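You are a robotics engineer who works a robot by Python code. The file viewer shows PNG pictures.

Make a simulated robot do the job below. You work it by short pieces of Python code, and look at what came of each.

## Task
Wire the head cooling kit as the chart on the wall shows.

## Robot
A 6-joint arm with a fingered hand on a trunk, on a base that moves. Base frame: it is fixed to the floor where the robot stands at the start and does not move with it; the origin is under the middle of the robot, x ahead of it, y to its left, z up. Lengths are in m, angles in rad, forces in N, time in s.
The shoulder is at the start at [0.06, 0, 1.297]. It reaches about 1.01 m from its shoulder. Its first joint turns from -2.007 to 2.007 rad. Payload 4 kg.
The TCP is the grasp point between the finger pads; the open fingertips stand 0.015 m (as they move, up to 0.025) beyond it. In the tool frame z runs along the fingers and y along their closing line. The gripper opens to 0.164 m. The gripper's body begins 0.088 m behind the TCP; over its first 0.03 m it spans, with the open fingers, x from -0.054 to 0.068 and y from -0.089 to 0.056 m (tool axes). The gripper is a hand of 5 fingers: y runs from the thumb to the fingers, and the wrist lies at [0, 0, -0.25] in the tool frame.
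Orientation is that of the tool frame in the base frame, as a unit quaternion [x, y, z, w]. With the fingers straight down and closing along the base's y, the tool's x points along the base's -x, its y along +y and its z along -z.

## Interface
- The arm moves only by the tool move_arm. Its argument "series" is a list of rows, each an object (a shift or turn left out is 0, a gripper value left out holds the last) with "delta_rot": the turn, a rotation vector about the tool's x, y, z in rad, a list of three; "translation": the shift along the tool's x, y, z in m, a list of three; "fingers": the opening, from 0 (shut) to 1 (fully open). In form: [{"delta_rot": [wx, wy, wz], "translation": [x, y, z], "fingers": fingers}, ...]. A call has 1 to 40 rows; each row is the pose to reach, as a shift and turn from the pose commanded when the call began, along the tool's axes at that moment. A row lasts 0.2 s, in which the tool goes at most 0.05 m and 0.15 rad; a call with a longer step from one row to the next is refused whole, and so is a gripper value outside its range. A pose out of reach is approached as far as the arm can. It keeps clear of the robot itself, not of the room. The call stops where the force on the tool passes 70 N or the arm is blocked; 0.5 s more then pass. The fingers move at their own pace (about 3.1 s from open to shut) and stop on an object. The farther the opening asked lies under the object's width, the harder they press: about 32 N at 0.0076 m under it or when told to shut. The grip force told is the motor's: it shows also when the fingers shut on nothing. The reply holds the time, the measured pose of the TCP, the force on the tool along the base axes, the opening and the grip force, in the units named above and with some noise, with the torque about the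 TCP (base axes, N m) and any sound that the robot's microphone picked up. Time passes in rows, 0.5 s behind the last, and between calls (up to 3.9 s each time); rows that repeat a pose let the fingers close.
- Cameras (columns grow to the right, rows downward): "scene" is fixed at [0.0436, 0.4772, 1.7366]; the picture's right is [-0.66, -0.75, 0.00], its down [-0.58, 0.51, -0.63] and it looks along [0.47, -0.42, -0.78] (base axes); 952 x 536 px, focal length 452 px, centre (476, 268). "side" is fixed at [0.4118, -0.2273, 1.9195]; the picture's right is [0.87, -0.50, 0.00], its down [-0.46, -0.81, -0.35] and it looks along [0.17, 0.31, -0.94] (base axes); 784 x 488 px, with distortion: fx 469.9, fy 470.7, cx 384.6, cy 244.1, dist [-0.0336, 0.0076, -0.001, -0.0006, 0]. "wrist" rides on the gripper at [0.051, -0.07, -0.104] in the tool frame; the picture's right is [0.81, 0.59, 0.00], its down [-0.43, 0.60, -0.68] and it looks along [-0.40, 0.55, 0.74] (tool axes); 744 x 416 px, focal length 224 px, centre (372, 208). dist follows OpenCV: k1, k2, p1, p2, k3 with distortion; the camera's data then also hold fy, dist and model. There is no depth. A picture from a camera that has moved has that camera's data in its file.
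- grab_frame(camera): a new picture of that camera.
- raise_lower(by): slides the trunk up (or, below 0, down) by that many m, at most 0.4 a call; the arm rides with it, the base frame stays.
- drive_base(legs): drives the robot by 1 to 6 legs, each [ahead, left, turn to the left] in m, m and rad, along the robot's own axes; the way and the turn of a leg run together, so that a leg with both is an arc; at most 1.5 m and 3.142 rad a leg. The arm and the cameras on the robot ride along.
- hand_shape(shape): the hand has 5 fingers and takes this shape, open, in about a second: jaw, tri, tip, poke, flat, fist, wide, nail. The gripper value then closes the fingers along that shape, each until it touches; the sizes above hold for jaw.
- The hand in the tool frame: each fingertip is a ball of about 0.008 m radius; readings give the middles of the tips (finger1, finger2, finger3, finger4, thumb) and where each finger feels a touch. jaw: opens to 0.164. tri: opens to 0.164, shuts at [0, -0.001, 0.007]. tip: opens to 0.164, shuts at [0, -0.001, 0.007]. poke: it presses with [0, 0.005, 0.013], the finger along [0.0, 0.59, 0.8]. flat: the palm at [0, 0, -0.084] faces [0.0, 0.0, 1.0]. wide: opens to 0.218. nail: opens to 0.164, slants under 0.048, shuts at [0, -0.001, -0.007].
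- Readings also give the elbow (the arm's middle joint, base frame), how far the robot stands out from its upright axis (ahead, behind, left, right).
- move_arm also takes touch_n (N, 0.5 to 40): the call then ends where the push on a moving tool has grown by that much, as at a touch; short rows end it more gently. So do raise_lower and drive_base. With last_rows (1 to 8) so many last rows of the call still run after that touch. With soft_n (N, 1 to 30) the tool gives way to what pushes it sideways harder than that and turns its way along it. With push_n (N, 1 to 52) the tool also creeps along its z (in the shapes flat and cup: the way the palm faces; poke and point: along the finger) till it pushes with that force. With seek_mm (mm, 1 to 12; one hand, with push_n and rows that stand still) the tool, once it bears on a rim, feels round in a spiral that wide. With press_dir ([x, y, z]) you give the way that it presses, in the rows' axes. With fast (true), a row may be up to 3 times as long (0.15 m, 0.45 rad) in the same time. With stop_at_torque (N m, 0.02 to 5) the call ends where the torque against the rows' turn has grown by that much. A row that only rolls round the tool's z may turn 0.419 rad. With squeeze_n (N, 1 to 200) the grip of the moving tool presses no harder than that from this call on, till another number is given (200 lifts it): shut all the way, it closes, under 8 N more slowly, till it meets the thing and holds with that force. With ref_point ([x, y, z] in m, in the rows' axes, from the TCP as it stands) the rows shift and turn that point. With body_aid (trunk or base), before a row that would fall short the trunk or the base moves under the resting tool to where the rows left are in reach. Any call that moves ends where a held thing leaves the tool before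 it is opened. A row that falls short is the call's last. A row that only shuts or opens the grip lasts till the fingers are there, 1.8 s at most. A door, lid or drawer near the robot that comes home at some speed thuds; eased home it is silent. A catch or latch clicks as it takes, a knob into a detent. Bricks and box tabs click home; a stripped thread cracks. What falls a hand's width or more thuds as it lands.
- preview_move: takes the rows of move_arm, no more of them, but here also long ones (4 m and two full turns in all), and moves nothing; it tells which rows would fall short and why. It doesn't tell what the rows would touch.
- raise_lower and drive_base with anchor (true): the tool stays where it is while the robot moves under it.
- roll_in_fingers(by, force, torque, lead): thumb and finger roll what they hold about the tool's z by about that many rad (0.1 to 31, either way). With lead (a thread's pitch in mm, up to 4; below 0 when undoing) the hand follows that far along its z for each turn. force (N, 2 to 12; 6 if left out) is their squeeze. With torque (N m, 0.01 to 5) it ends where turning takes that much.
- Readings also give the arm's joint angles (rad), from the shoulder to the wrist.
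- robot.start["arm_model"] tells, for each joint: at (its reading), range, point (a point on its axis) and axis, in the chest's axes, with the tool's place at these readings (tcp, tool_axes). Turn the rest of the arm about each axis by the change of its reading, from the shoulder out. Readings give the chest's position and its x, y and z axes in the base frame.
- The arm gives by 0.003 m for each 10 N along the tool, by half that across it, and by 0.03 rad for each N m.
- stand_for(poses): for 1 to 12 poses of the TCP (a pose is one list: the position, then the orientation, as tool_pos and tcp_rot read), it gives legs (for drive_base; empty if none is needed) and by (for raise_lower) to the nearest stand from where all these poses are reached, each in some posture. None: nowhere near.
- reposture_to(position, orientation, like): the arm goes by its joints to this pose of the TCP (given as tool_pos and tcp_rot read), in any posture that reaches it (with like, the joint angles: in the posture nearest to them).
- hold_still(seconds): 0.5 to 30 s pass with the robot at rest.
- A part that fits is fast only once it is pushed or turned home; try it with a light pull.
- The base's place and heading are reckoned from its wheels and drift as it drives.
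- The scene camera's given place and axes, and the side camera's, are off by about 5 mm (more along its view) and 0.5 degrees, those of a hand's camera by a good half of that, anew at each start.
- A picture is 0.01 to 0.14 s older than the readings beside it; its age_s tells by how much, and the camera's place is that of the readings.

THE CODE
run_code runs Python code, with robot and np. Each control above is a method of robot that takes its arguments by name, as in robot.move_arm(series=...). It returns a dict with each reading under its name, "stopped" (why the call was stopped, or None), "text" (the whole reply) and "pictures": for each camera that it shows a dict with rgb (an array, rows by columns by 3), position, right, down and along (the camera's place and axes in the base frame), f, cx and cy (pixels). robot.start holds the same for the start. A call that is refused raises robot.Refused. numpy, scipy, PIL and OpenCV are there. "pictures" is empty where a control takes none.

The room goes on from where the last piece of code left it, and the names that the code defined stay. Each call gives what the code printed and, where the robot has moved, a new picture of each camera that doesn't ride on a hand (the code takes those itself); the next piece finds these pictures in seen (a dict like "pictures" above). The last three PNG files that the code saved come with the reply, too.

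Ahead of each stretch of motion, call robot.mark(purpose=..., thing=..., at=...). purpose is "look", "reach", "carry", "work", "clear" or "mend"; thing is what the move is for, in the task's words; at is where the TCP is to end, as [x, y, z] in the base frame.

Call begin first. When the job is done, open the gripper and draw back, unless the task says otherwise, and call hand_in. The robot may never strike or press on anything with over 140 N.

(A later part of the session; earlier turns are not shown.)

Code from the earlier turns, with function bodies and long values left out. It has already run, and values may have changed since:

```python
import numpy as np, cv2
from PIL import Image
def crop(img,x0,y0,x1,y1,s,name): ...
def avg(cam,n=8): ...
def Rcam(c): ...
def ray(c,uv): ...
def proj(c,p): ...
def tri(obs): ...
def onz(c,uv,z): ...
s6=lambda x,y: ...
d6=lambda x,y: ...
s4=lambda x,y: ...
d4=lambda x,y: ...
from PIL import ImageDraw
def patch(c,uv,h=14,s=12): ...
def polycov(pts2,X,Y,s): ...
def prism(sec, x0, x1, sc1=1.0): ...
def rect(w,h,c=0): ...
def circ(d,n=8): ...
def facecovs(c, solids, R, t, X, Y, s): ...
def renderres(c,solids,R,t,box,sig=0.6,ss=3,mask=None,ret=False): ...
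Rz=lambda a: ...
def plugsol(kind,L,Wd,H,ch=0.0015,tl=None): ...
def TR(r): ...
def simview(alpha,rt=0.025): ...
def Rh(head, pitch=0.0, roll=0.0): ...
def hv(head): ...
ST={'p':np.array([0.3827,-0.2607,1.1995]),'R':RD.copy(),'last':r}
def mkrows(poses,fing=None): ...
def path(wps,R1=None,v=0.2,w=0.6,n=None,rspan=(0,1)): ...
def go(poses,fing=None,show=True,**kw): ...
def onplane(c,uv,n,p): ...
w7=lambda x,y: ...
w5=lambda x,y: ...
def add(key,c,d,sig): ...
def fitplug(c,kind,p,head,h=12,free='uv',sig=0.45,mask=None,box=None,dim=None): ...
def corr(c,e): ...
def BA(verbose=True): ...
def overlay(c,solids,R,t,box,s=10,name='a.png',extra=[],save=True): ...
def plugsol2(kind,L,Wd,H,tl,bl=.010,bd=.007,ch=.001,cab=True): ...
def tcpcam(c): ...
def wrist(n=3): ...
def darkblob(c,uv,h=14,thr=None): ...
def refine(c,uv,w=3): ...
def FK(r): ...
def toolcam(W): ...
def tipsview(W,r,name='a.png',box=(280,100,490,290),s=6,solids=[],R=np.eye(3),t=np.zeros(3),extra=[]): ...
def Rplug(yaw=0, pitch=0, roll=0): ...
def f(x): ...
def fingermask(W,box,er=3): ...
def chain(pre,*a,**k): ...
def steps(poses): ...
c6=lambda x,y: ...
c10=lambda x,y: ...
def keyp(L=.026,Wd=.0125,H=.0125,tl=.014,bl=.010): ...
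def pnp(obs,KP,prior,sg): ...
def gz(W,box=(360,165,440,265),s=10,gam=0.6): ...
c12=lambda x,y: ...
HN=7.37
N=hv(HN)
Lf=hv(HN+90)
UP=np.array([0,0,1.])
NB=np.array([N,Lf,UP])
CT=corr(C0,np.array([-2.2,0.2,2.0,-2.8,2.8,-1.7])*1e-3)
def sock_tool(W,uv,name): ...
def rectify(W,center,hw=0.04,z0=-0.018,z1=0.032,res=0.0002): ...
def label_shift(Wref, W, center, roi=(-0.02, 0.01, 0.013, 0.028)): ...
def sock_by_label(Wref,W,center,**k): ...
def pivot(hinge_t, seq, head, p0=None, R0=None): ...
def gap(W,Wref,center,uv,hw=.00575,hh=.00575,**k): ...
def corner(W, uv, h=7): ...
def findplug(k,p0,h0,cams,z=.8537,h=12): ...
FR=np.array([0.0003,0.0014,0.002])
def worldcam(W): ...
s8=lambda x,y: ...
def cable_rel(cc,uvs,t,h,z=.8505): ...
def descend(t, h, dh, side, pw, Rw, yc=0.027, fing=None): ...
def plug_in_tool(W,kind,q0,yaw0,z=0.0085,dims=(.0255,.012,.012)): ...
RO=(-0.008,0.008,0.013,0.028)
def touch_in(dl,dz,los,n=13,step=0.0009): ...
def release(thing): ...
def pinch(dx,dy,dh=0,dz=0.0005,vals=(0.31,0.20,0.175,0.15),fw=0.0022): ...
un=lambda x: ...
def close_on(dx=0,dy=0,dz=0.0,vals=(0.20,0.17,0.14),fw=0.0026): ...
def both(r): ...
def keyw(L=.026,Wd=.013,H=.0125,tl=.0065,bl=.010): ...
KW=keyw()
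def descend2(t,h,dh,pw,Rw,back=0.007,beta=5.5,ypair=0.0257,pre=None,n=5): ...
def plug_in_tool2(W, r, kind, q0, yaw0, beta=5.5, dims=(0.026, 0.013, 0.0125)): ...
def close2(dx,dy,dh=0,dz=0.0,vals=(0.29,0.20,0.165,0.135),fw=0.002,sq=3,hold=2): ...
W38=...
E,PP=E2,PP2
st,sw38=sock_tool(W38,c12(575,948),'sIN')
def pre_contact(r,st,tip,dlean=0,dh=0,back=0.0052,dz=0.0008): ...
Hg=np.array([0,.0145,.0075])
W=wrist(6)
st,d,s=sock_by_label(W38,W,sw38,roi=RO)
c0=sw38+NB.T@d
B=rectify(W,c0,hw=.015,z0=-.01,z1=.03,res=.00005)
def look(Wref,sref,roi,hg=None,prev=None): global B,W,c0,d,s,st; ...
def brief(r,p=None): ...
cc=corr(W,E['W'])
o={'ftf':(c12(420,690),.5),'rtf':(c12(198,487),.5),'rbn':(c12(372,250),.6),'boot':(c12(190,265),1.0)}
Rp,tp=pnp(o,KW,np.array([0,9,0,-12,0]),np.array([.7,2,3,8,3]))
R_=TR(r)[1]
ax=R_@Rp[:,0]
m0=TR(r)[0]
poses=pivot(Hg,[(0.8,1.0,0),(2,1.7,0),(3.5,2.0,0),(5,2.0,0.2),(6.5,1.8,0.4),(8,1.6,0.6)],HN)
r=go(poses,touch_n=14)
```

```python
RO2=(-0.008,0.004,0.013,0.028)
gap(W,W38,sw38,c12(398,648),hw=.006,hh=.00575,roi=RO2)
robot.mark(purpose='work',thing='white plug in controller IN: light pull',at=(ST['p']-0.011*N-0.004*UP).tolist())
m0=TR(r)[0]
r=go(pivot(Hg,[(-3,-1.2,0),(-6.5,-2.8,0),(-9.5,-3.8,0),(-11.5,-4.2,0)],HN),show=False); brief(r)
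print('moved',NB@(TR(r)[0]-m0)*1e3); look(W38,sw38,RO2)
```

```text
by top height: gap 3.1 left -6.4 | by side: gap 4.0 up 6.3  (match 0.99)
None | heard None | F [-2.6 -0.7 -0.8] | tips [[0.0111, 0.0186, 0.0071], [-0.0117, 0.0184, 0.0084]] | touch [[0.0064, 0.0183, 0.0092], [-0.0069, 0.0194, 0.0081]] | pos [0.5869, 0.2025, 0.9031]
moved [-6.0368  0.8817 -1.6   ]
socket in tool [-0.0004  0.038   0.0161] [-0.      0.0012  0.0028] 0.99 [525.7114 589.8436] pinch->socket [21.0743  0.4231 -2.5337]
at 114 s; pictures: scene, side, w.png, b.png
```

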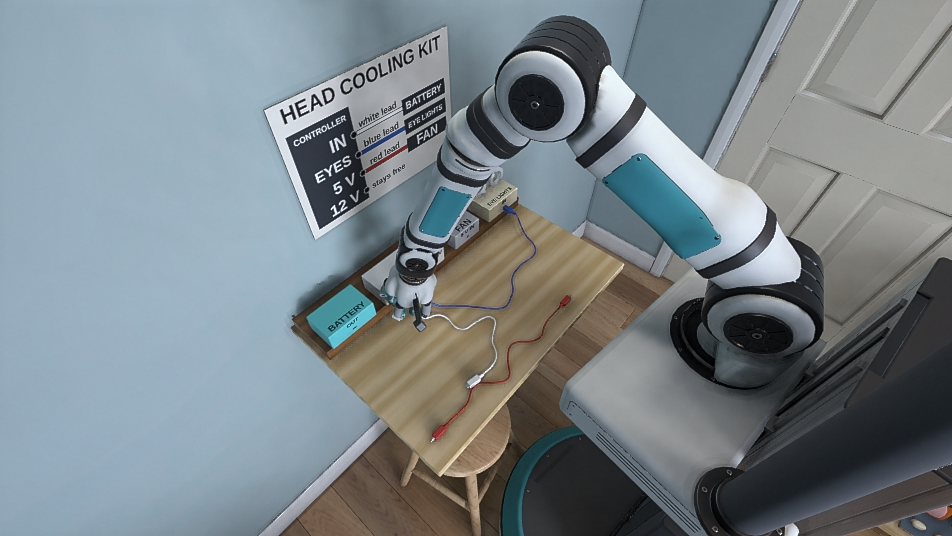

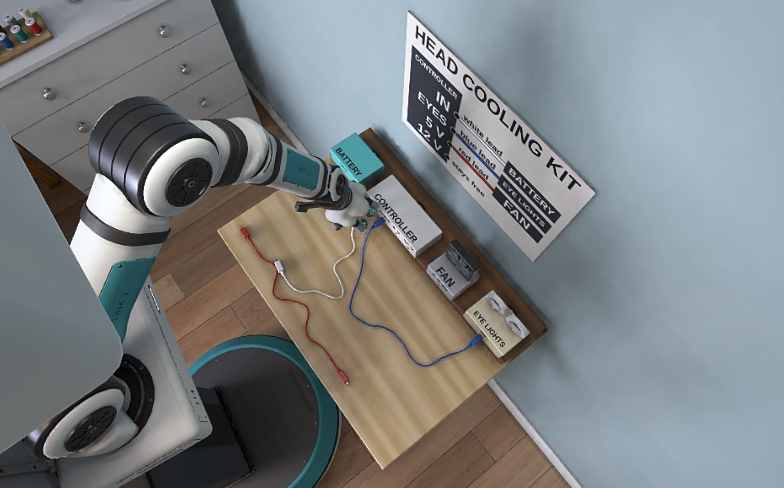

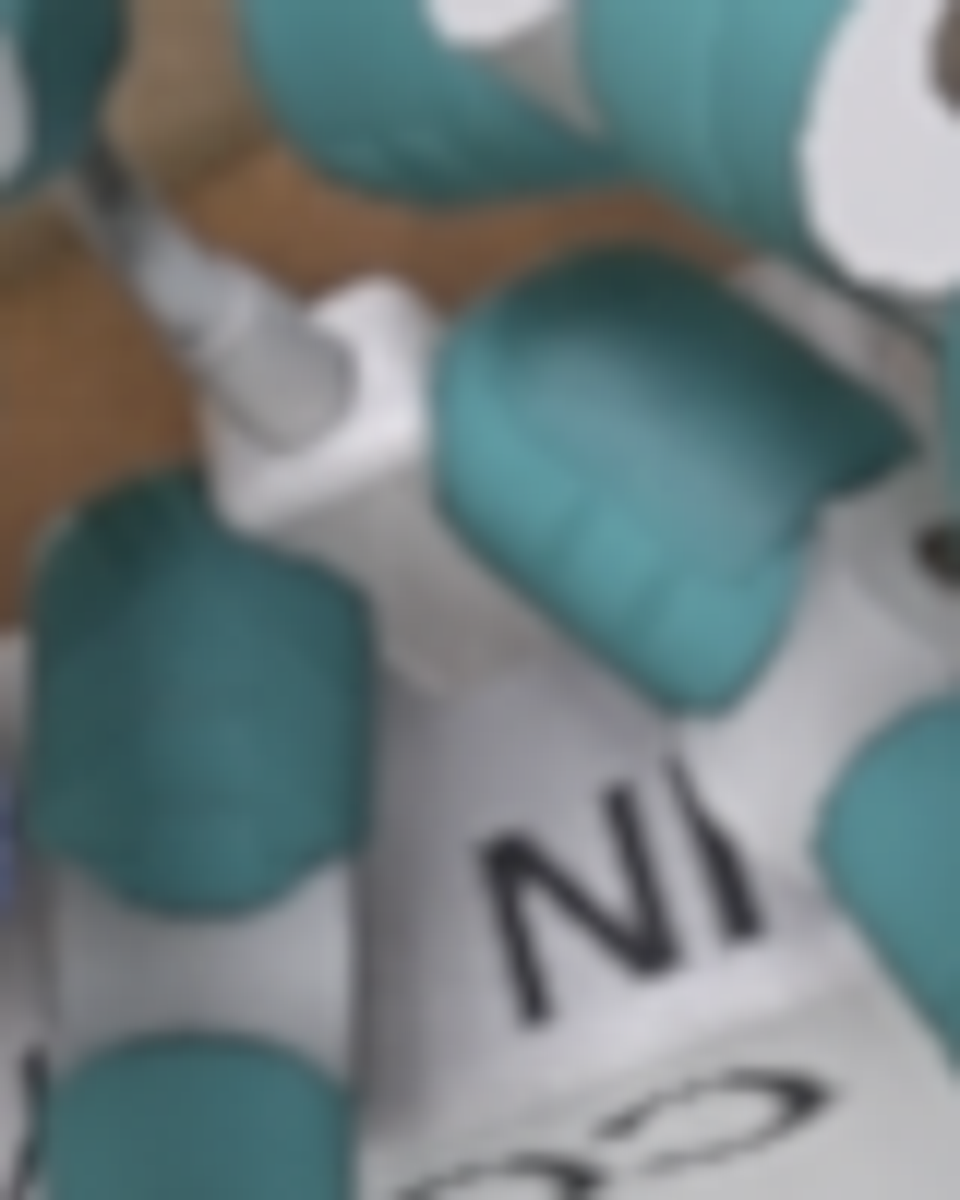

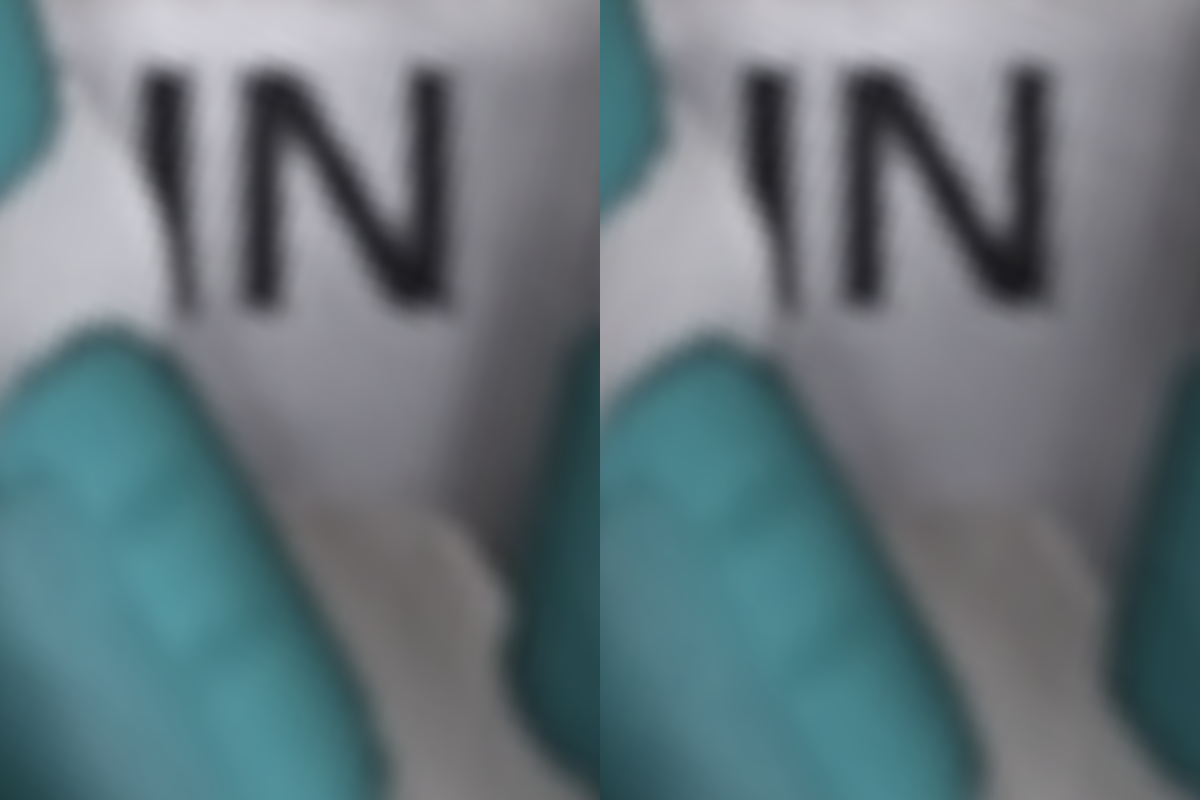

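```python
m0=TR(r)[0]
r=go(pivot(Hg,[(-2.5,0,0),(-5,0,0),(-6.5,0,0)],HN),show=False); brief(r); print(r['torque'])
print('moved',NB@(TR(r)[0]-m0)*1e3); look(W38,sw38,RO2)
```

```text
None | heard None | F [ 6.4 -0.5 -3. ] | tips [[0.0113, 0.0212, 0.0079], [-0.012, 0.0203, 0.0076]] | touch [[0.0071, 0.0205, 0.0089], [-0.0066, 0.0213, 0.0088]] | pos [0.5837, 0.2034, 0.9023]
[0.0, 0.08, -0.05]
moved [-3.0581  1.303  -0.8   ]
socket in tool [-0.0005  0.0407  0.0164] [ 0.     -0.0002  0.0028] 0.98 [544.7666 611.719 ] pinch->socket [21.5332  0.355  -2.5933]
at 115 s; pictures: scene, side, w.png, b.png
```

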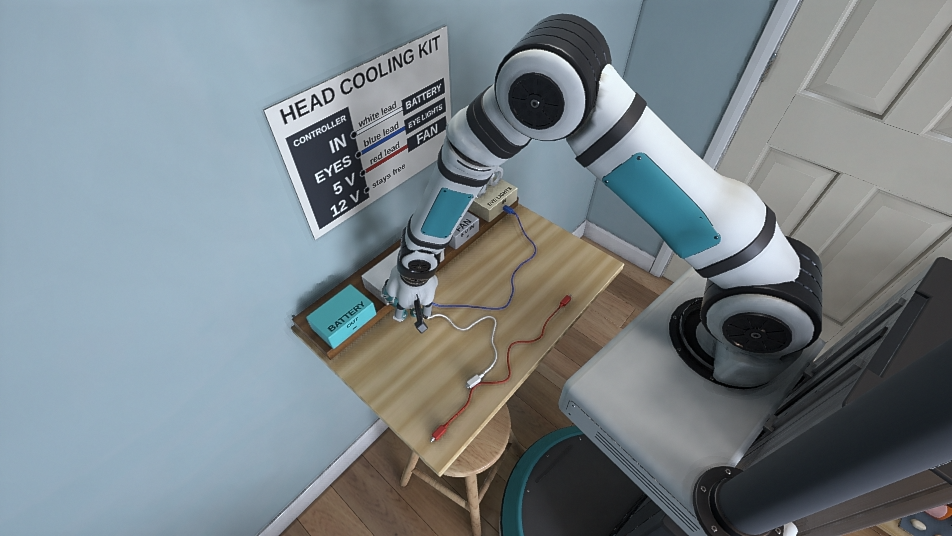

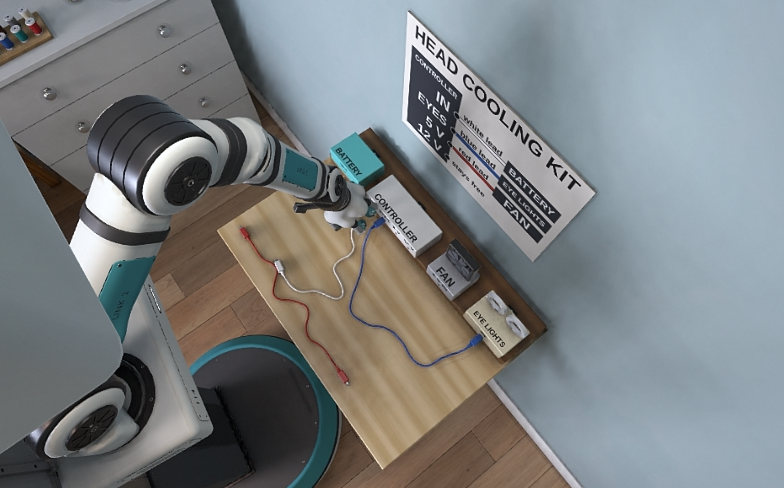

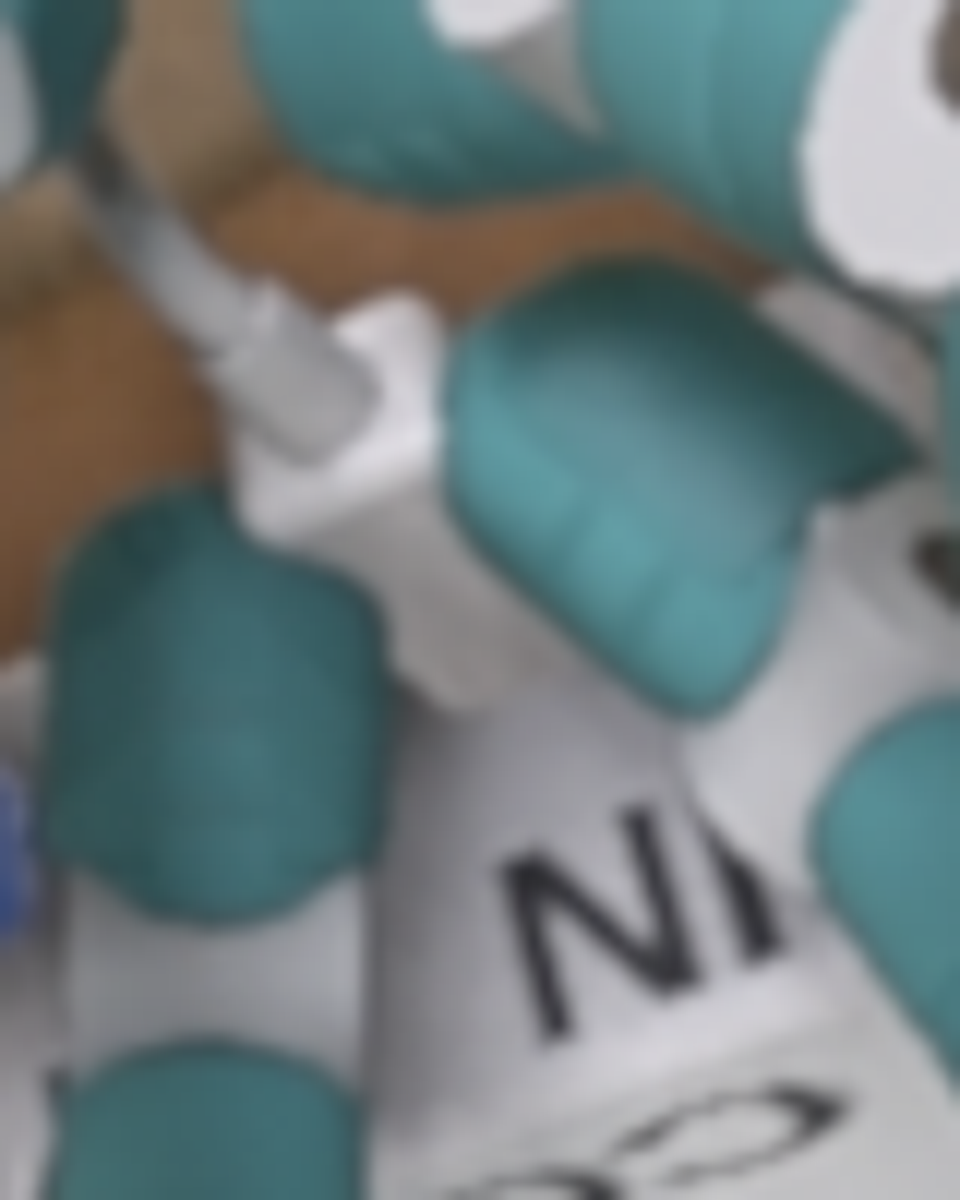

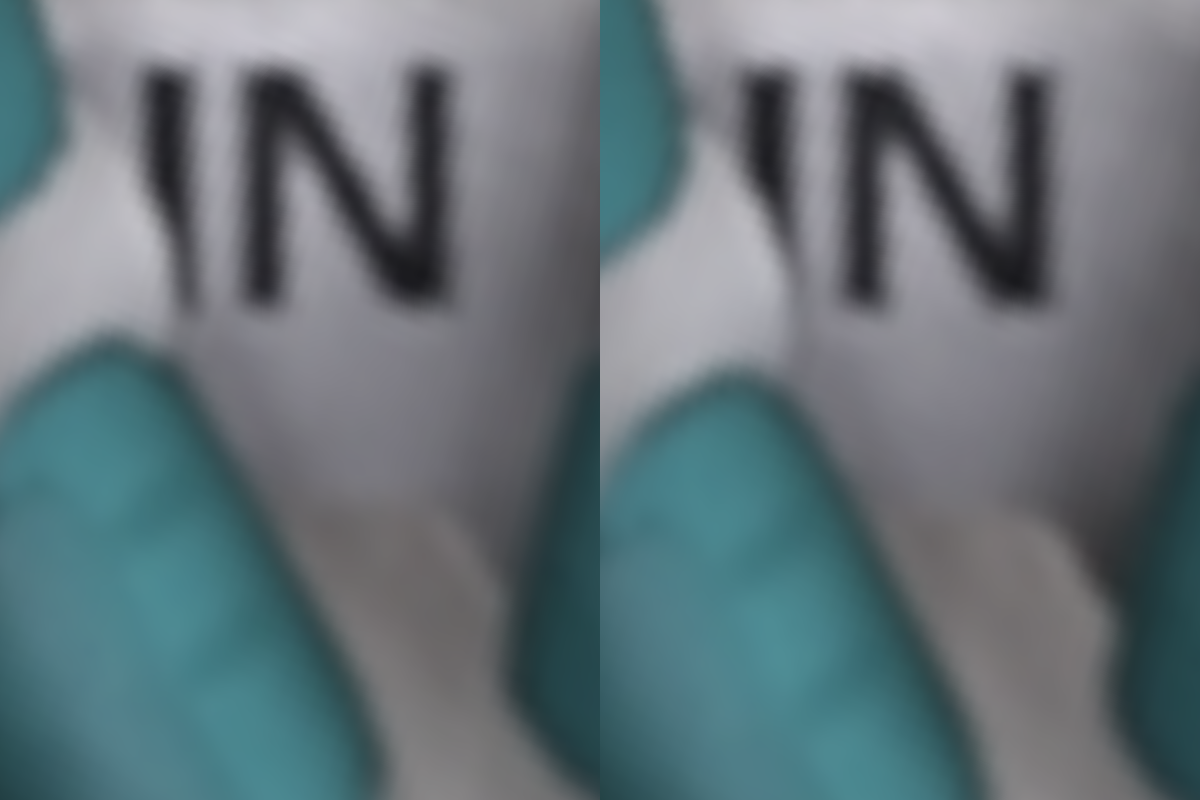

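```python
S=corr(avg('scene',8),E['S']); D=corr(avg('side',8),E['D'])
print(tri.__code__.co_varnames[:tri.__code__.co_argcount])
a=onz(S,(473,381),.8537); b=onz(D,(279,267),.8537); print(a,b)
t,h=findplug('white',(a+b)/2,100,[S,D],h=16)
crop(S['rgb'],420,300,540,460,7,'s.png'); crop(D['rgb'],225,205,375,325,7,'d.png')
```

```text
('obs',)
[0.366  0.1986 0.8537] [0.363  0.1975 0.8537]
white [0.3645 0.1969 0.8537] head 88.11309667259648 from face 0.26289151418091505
at 115 s; pictures: b.png, s.png, d.png
```

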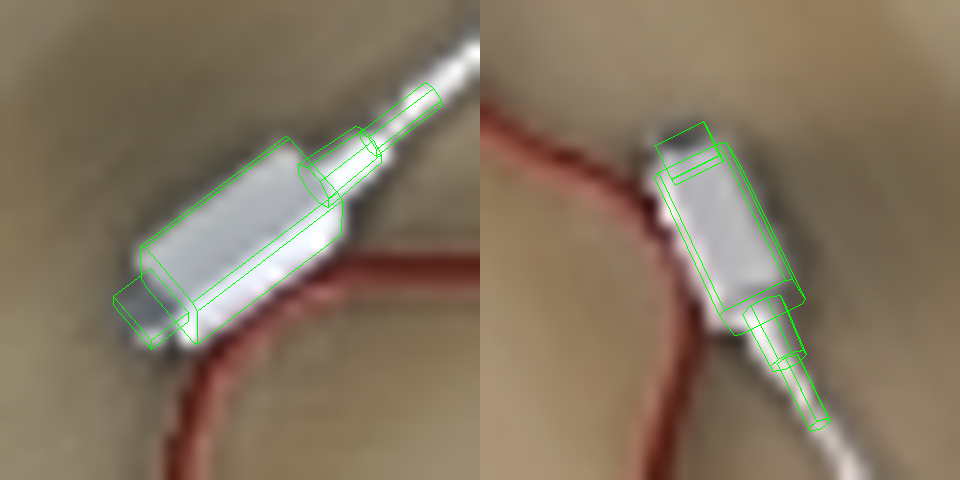

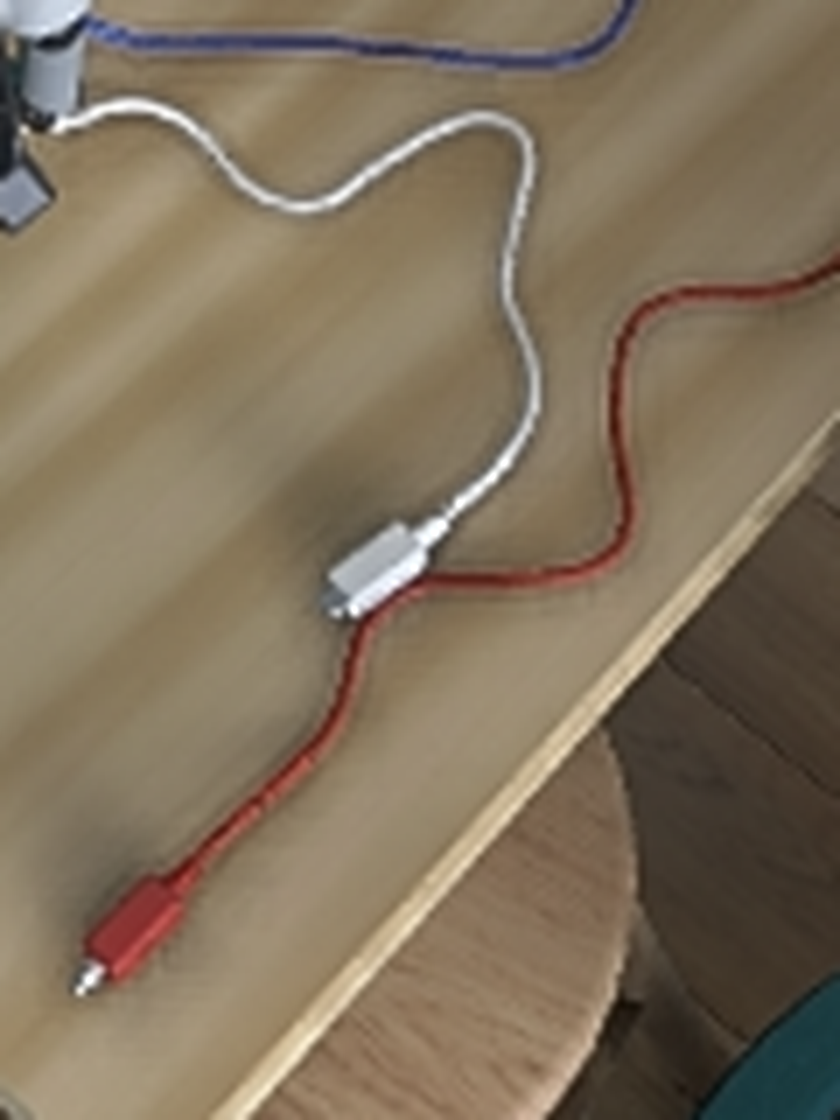

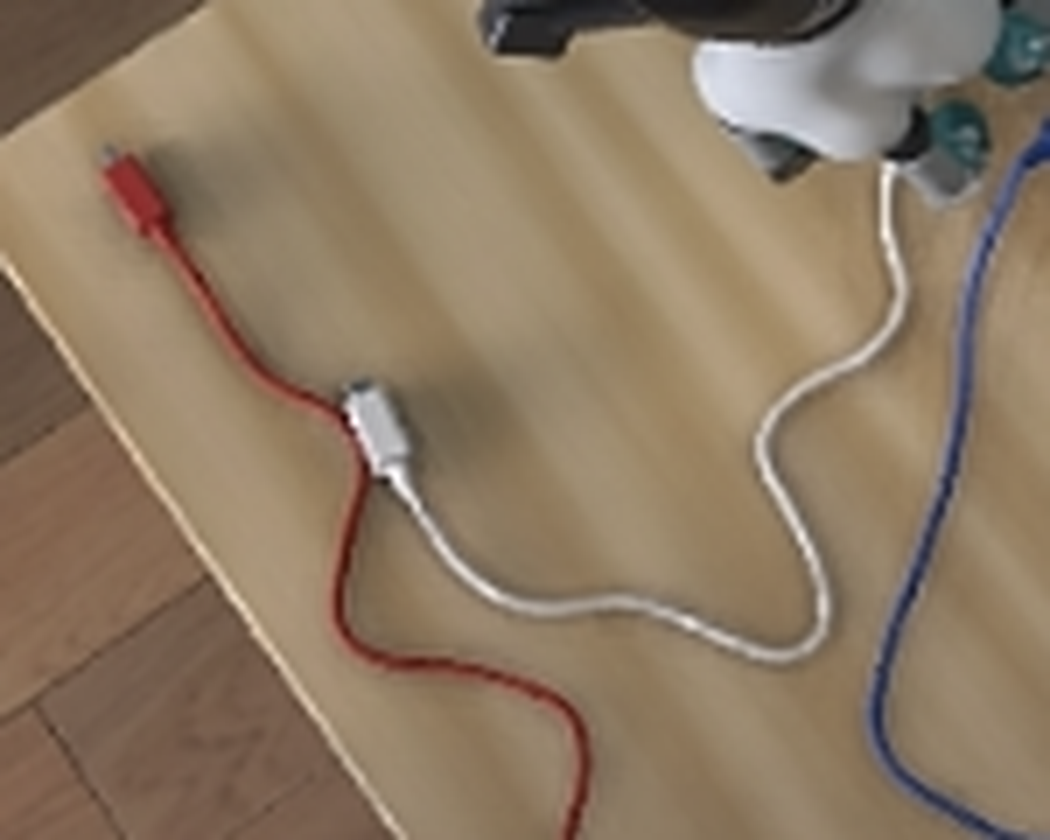

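```python
print({k:np.round(v,4).tolist() for k,v in PP.items()})
def topview(cam,x0=.26,x1=.70,y0=-.26,y1=.40,res=.0006,z=.851):
    xs=np.arange(x1,x0,-res); ys=np.arange(y1,y0,-res); Y,X=np.meshgrid(ys,xs)
    uv=proj(cam,np.stack([X,Y,np.full_like(X,z)],-1).reshape(-1,3)).reshape(*X.shape,2).astype(np.float32)-.5
    im=Image.fromarray(cv2.remap(cam['rgb'],uv[...,0],uv[...,1],cv2.INTER_CUBIC)); dr=ImageDraw.Draw(im)
    g=.05 if res>.0004 else .02
    for x in np.arange(np.ceil(x0/g)*g,x1,g):
        dr.text((2,(x1-x)/res),'%.2f'%x,fill='yellow')
        for y in np.arange(np.ceil(y0/g)*g,y1,g): dr.ellipse([(y1-y)/res-1,(x1-x)/res-1,(y1-y)/res+1,(x1-x)/res+1],fill='yellow')
    for y in np.arange(np.ceil(y0/g)*g,y1,g): dr.text(((y1-y)/res,2),'%.2f'%y,fill='yellow')
    return im
topview(D).save('a.png'); topview(D,.29,.45,.10,.34,.0002).save('b.png')
```

```text
{'bat_bfr': [0.622, 0.2639, 0.8828], 'bat_tbl': [0.6839, 0.3925, 0.9252], 'bat_tbr': [0.6991, 0.2751, 0.9249], 'bat_tfl': [0.607, 0.3808, 0.9254], 'bat_tfr': [0.6216, 0.2647, 0.9252], 'blueL': [0.5243, 0.3326, 0.8529], 'blueR': [0.6404, -0.2099, 0.8531], 'chart_bl': [0.7579, 0.2969, 1.0398], 'chart_br': [0.8111, -0.1211, 1.04], 'con_bfl': [0.6257, 0.2337, 0.8819], 'con_bfr': [0.65, 0.0462, 0.8809], 'con_tbl': [0.7022, 0.2431, 0.9252], 'con_tbr': [0.7265, 0.0559, 0.9252], 'con_tfl': [0.6258, 0.2333, 0.9256], 'con_tfr': [0.6499, 0.0471, 0.9252], 'eye_tfl': [0.6722, -0.1253, 0.9254], 'eye_tfr': [0.6865, -0.238, 0.9255], 'fan_tfl': [0.6555, 0.0034, 0.9258], 'fan_tfr': [0.6663, -0.0824, 0.9248], 'redL': [0.328, 0.3187, 0.8531], 'redR': [0.3759, -0.1021, 0.8533], 's12': [0.646, 0.0711, 0.8956], 's5': [0.6402, 0.1165, 0.8956], 'sBAT': [0.6136, 0.3232, 0.8956], 'sEYE': [0.6788, -0.1834, 0.8955], 'sEYES': [0.6343, 0.1624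, 0.8955], 'sFAN': [0.6602, -0.039, 0.8956], 'sIN': [0.6284, 0.208, 0.8956], 'tab_fl': [0.2695, 0.3639, 0.8445], 'tab_fr': [0.3566, -0.3088, 0.8428], 'whiteL': [0.4224, 0.1477, 0.853], 'whiteR': [0.4731, -0.2437, 0.853]}
at 115 s; pictures: a.png, b.png
```

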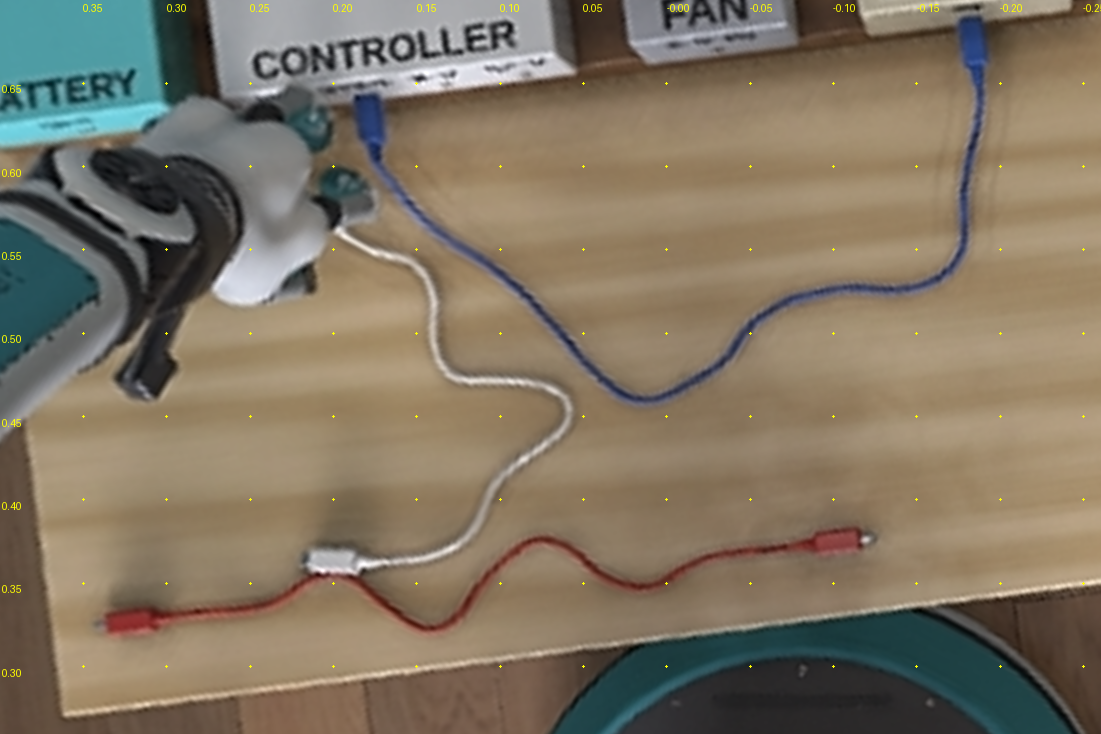

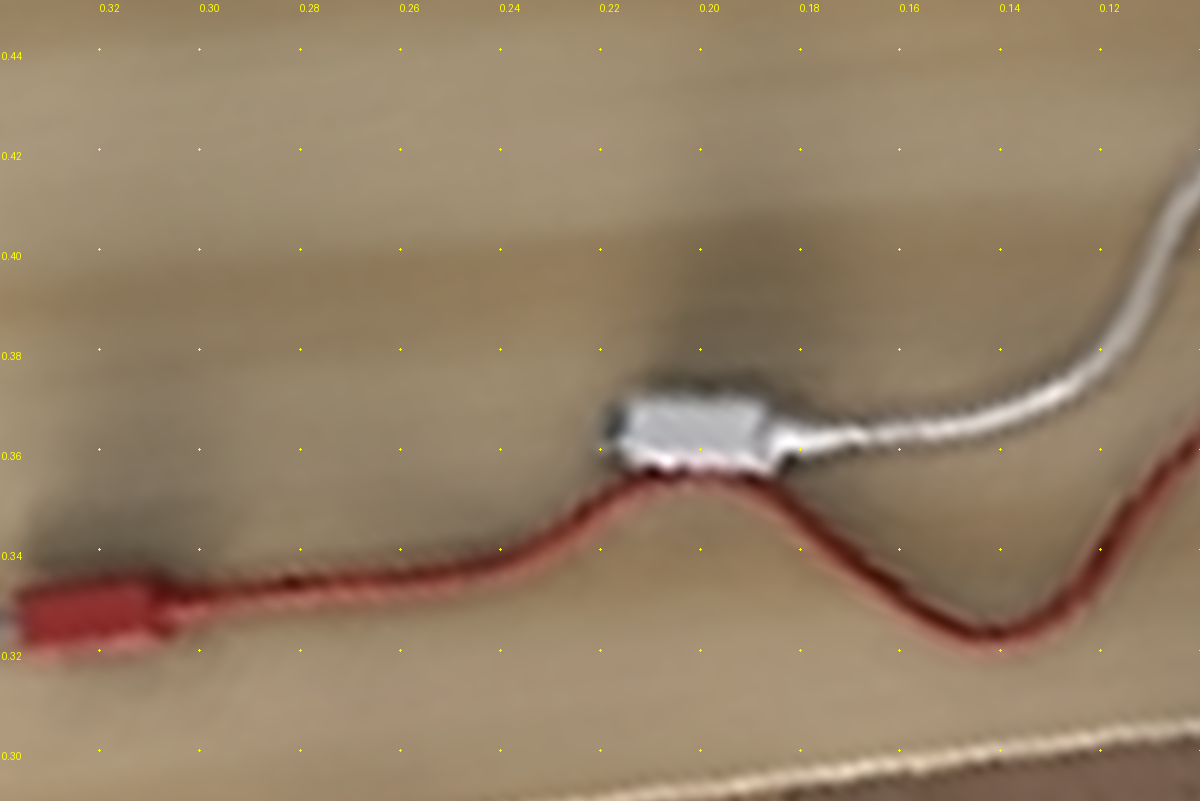

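```python
tW,hW=t.copy(),h
up1=release('white plug in controller IN')
Rc=Rh(hW+3,-5.5); f3=np.array([-.0192,.0254,.007])
top=tW+0.002*hv(hW+90)+np.array([0,0,.00625+.008])
hov=top-Rc@f3+FR+0.010*UP
robot.mark(purpose='reach',thing='free white plug',at=hov.tolist())
mid=(up1+hov)/2; mid[2]=0.945
poses=path([up1-0.04*N+0.012*UP,mid,hov+0.02*UP+0.012*N,hov],Rc,n=17,rspan=(0.15,0.9)); print(steps(poses))
r=go(poses,[0.28]*8+[0.29]*9 if False else None,show=False); brief(r); print(r['fingertips'])
W=wrist(4); cc,pw,Rw=worldcam(W); t,h=findplug('white',tW,hW,[cc],h=24)
tipsview(W,r)
S=corr(avg('scene',6),E['S']); D=corr(avg('side',6),E['D']); crop(D['rgb'],335,175,425,255,10,'d.png')
```

```text
None None [0.0, 0.4, 0.3]
(np.float64(0.020925918941992003), np.float64(0.15468961015892896))
Traceback (most recent call last):
  File "code78", line 9, in <module>
    r=go(poses,[0.28]*8+[0.29]*9 if False else None,show=False); brief(r); print(r['fingertips'])
  File "code8", line 31, in go
    r=robot.move_arm(series=rows,**kw); LOG.append(r); ST['last']=r
Refused: row 7 steps farther than a row can; nothing moved
at 117 s; pictures: scene, side
```

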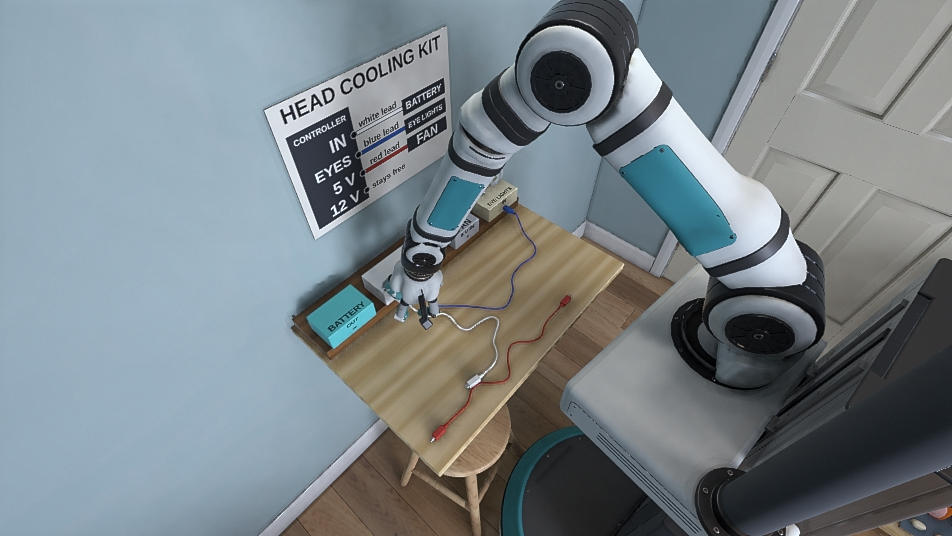

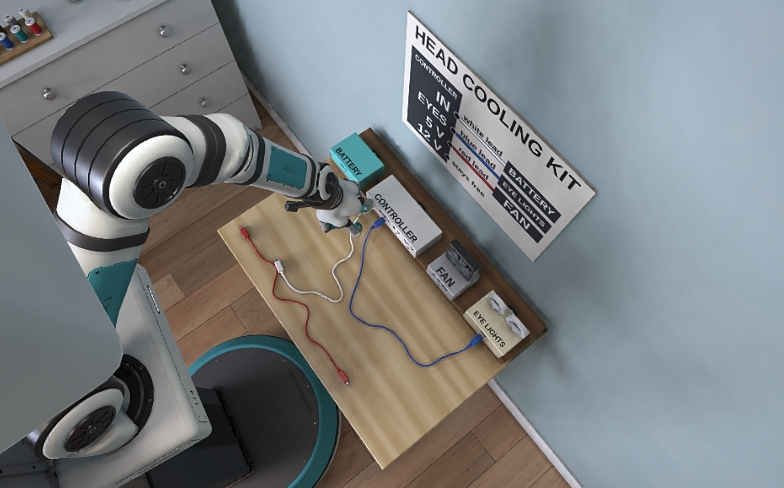

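```python
W=wrist(4); Image.fromarray(W['rgb']).crop((280,100,490,310)).resize((1050,1050),Image.BICUBIC).save('w.png')
poses=path([up1-0.04*N+0.012*UP,mid,hov+0.02*UP+0.012*N,hov],Rc,n=18,rspan=(0.14,0.92)); print(steps(poses))
r=go(poses,show=False); brief(r); print(r['fingertips'])
W=wrist(4); cc,pw,Rw=worldcam(W); t,h=findplug('white',tW,hW,[cc],h=24)
tipsview(W,r)
```

```text
(np.float64(0.019697620655351085), np.float64(0.14047667589218962))
Traceback (most recent call last):
  File "code79", line 3, in <module>
    r=go(poses,show=False); brief(r); print(r['fingertips'])
                            ~~~~~^^^
  File "code71", line 9, in brief
    print(r['stopped'],'| heard',r.get('heard'),'| F',np.round(NB@np.array(r['force']),1),'| tips',r['fingertips'][1:3],'| touch',r['touch'][1:3],'| pos',r['tool_pos'])
                                                                                                                                  ~^^^^^^^^^
KeyError: 'touch'
at 121 s; pictures: scene, side, w.png
```

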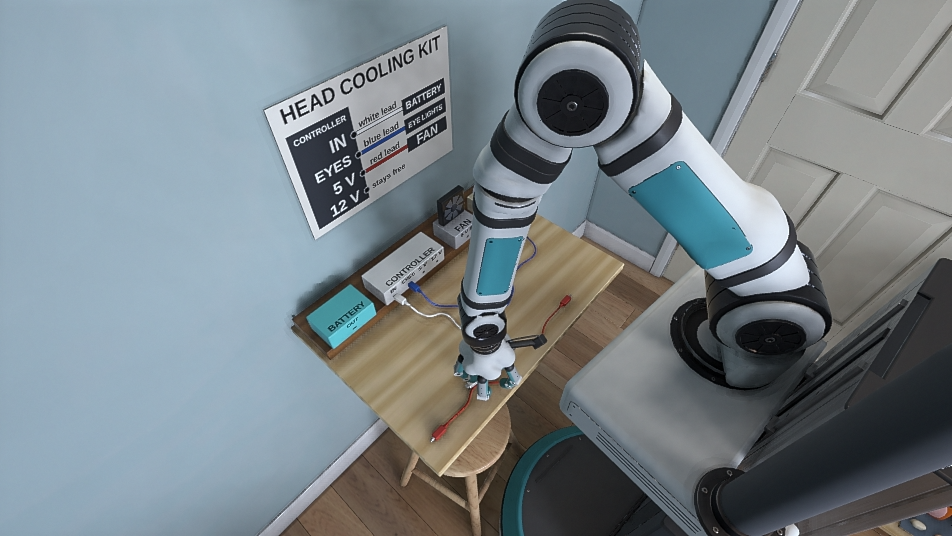

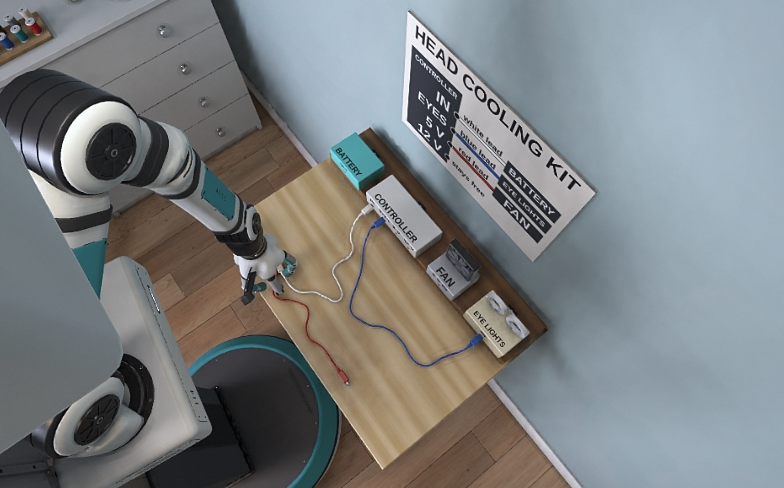

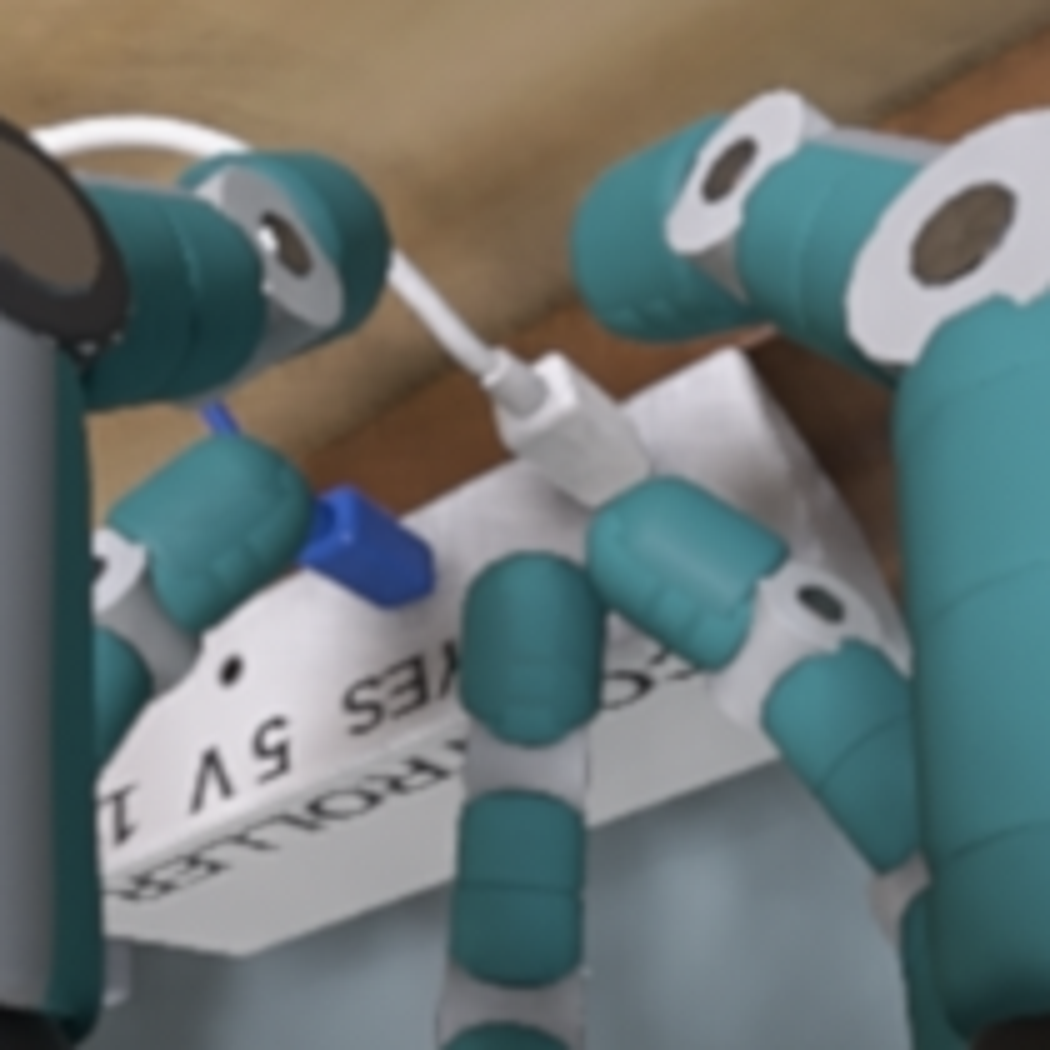

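```python
def brief(r,p=None):
    print(r['stopped'],'| heard',r.get('heard'),'| F',np.round(NB@np.array(r['force']),1),'| tips',r['fingertips'][1:3],'| touch',r.get('touch'),'| pos',r['tool_pos'])
r=ST['last']; brief(r); print(r['fingertips'])
W=wrist(4); cc,pw,Rw=worldcam(W); t,h=findplug('white',tW,hW,[cc],h=24)
tipsview(W,r); print(pw,ST['p'])
```

```text
None | heard None | F [-1.  -0.3 -0.5] | tips [[0.0183, 0.0245, 0.0054], [-0.0179, 0.0247, 0.0058]] | touch None | pos [0.3438, 0.1732, 0.8899]
[[0.0302, -0.01, 0.0058], [0.0183, 0.0245, 0.0054], [-0.0179, 0.0247, 0.0058], [-0.0292, -0.0092, 0.007], [0.0004, -0.031, 0.0069]]
white [0.3647 0.196  0.8537] head 87.96820409053441 from face 0.2627415468633065
[0.3436 0.1714 0.8884] [0.344  0.1734 0.8894]
at 121 s; pictures: b.png, a.png
```

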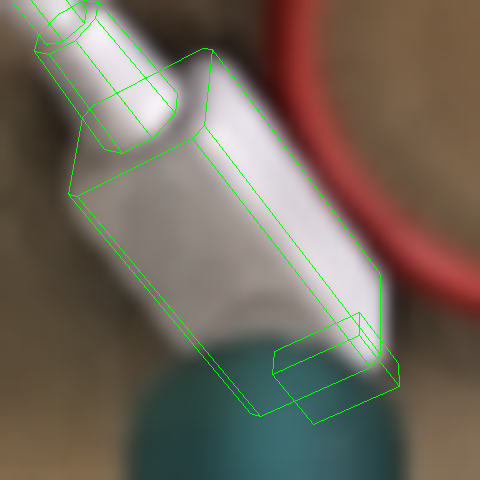

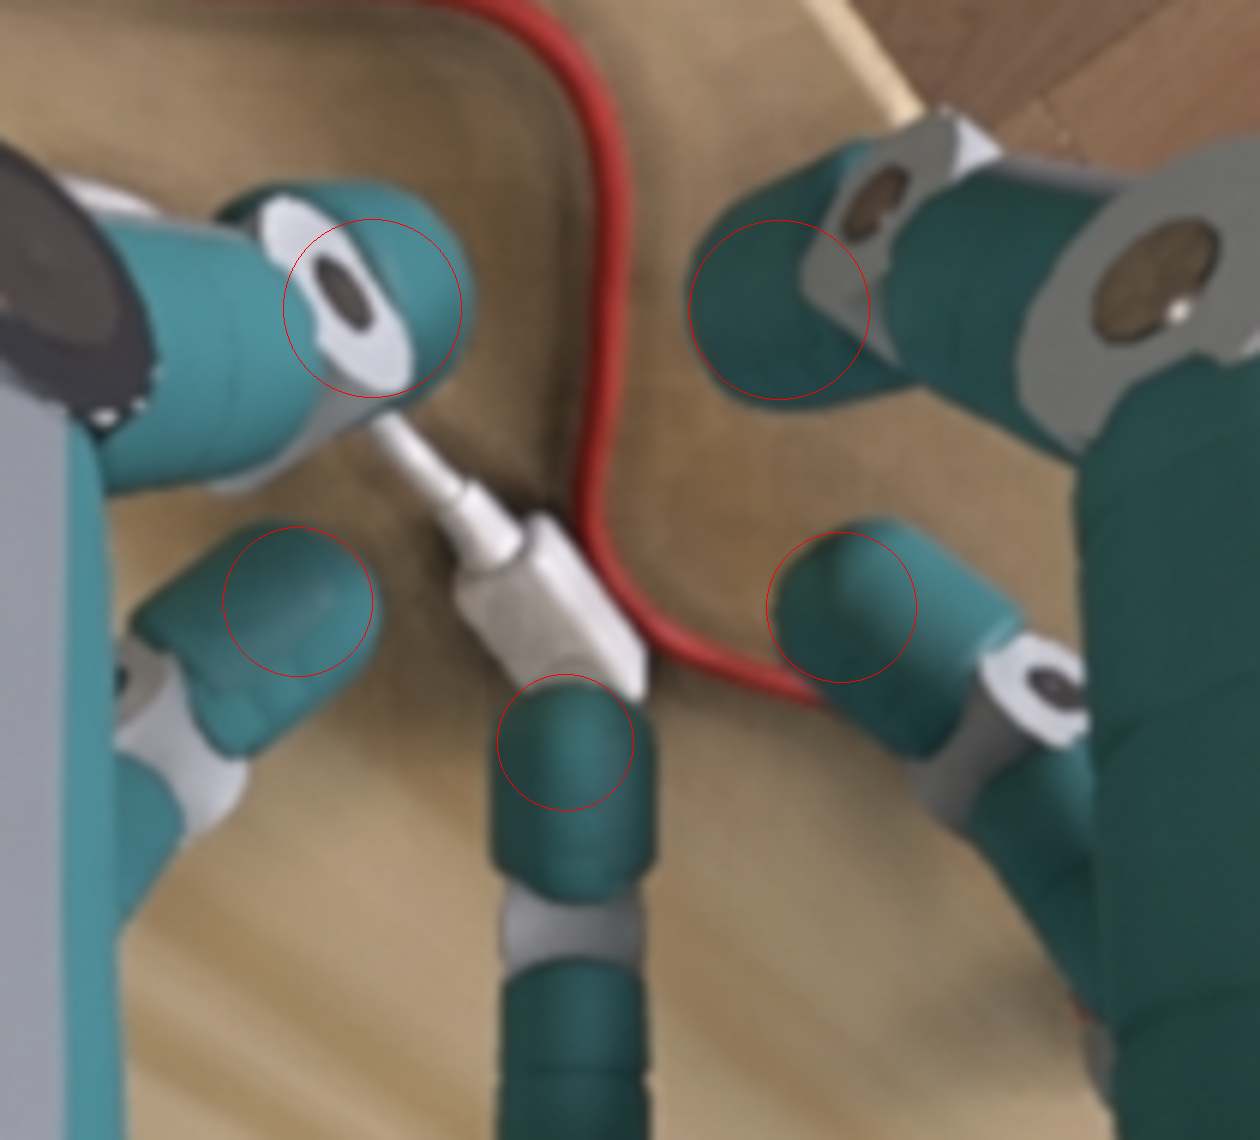

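```python
f3=np.array([-.018,.0247,.007])
top=t+0.0015*hv(h+90)-0.001*hv(h)+np.array([0,0,.00625+.008])
a=ST['p']+(top-Rw@f3-pw); print(a-ST['p'])
robot.mark(purpose='reach',thing='free white plug',at=a.tolist())
R=ST['R']
r=go([(a+z*UP,R) for z in (0.006,0.003,0.0015,0,-0.001,-0.002,-0.003,-0.004,-0.005)],touch_n=2.0,show=False); brief(r)
W=wrist(3); tipsview(W,r,name='w.png')
```

```text
[ 0.002  -0.0006 -0.0111]
stopped in row 6: the force on the tool changed by as much as was asked; the commanded pose now lies on the row's line, as far along as the tool got | heard None | F [0.9 0.5 0.4] | tips [[0.0183, 0.0245, 0.0054], [-0.0179, 0.0247, 0.0058]] | touch [None, None, [-0.0134, 0.027, 0.0163], None, None] | pos [0.3456, 0.1722, 0.88]
at 123 s; pictures: scene, side, w.png
```

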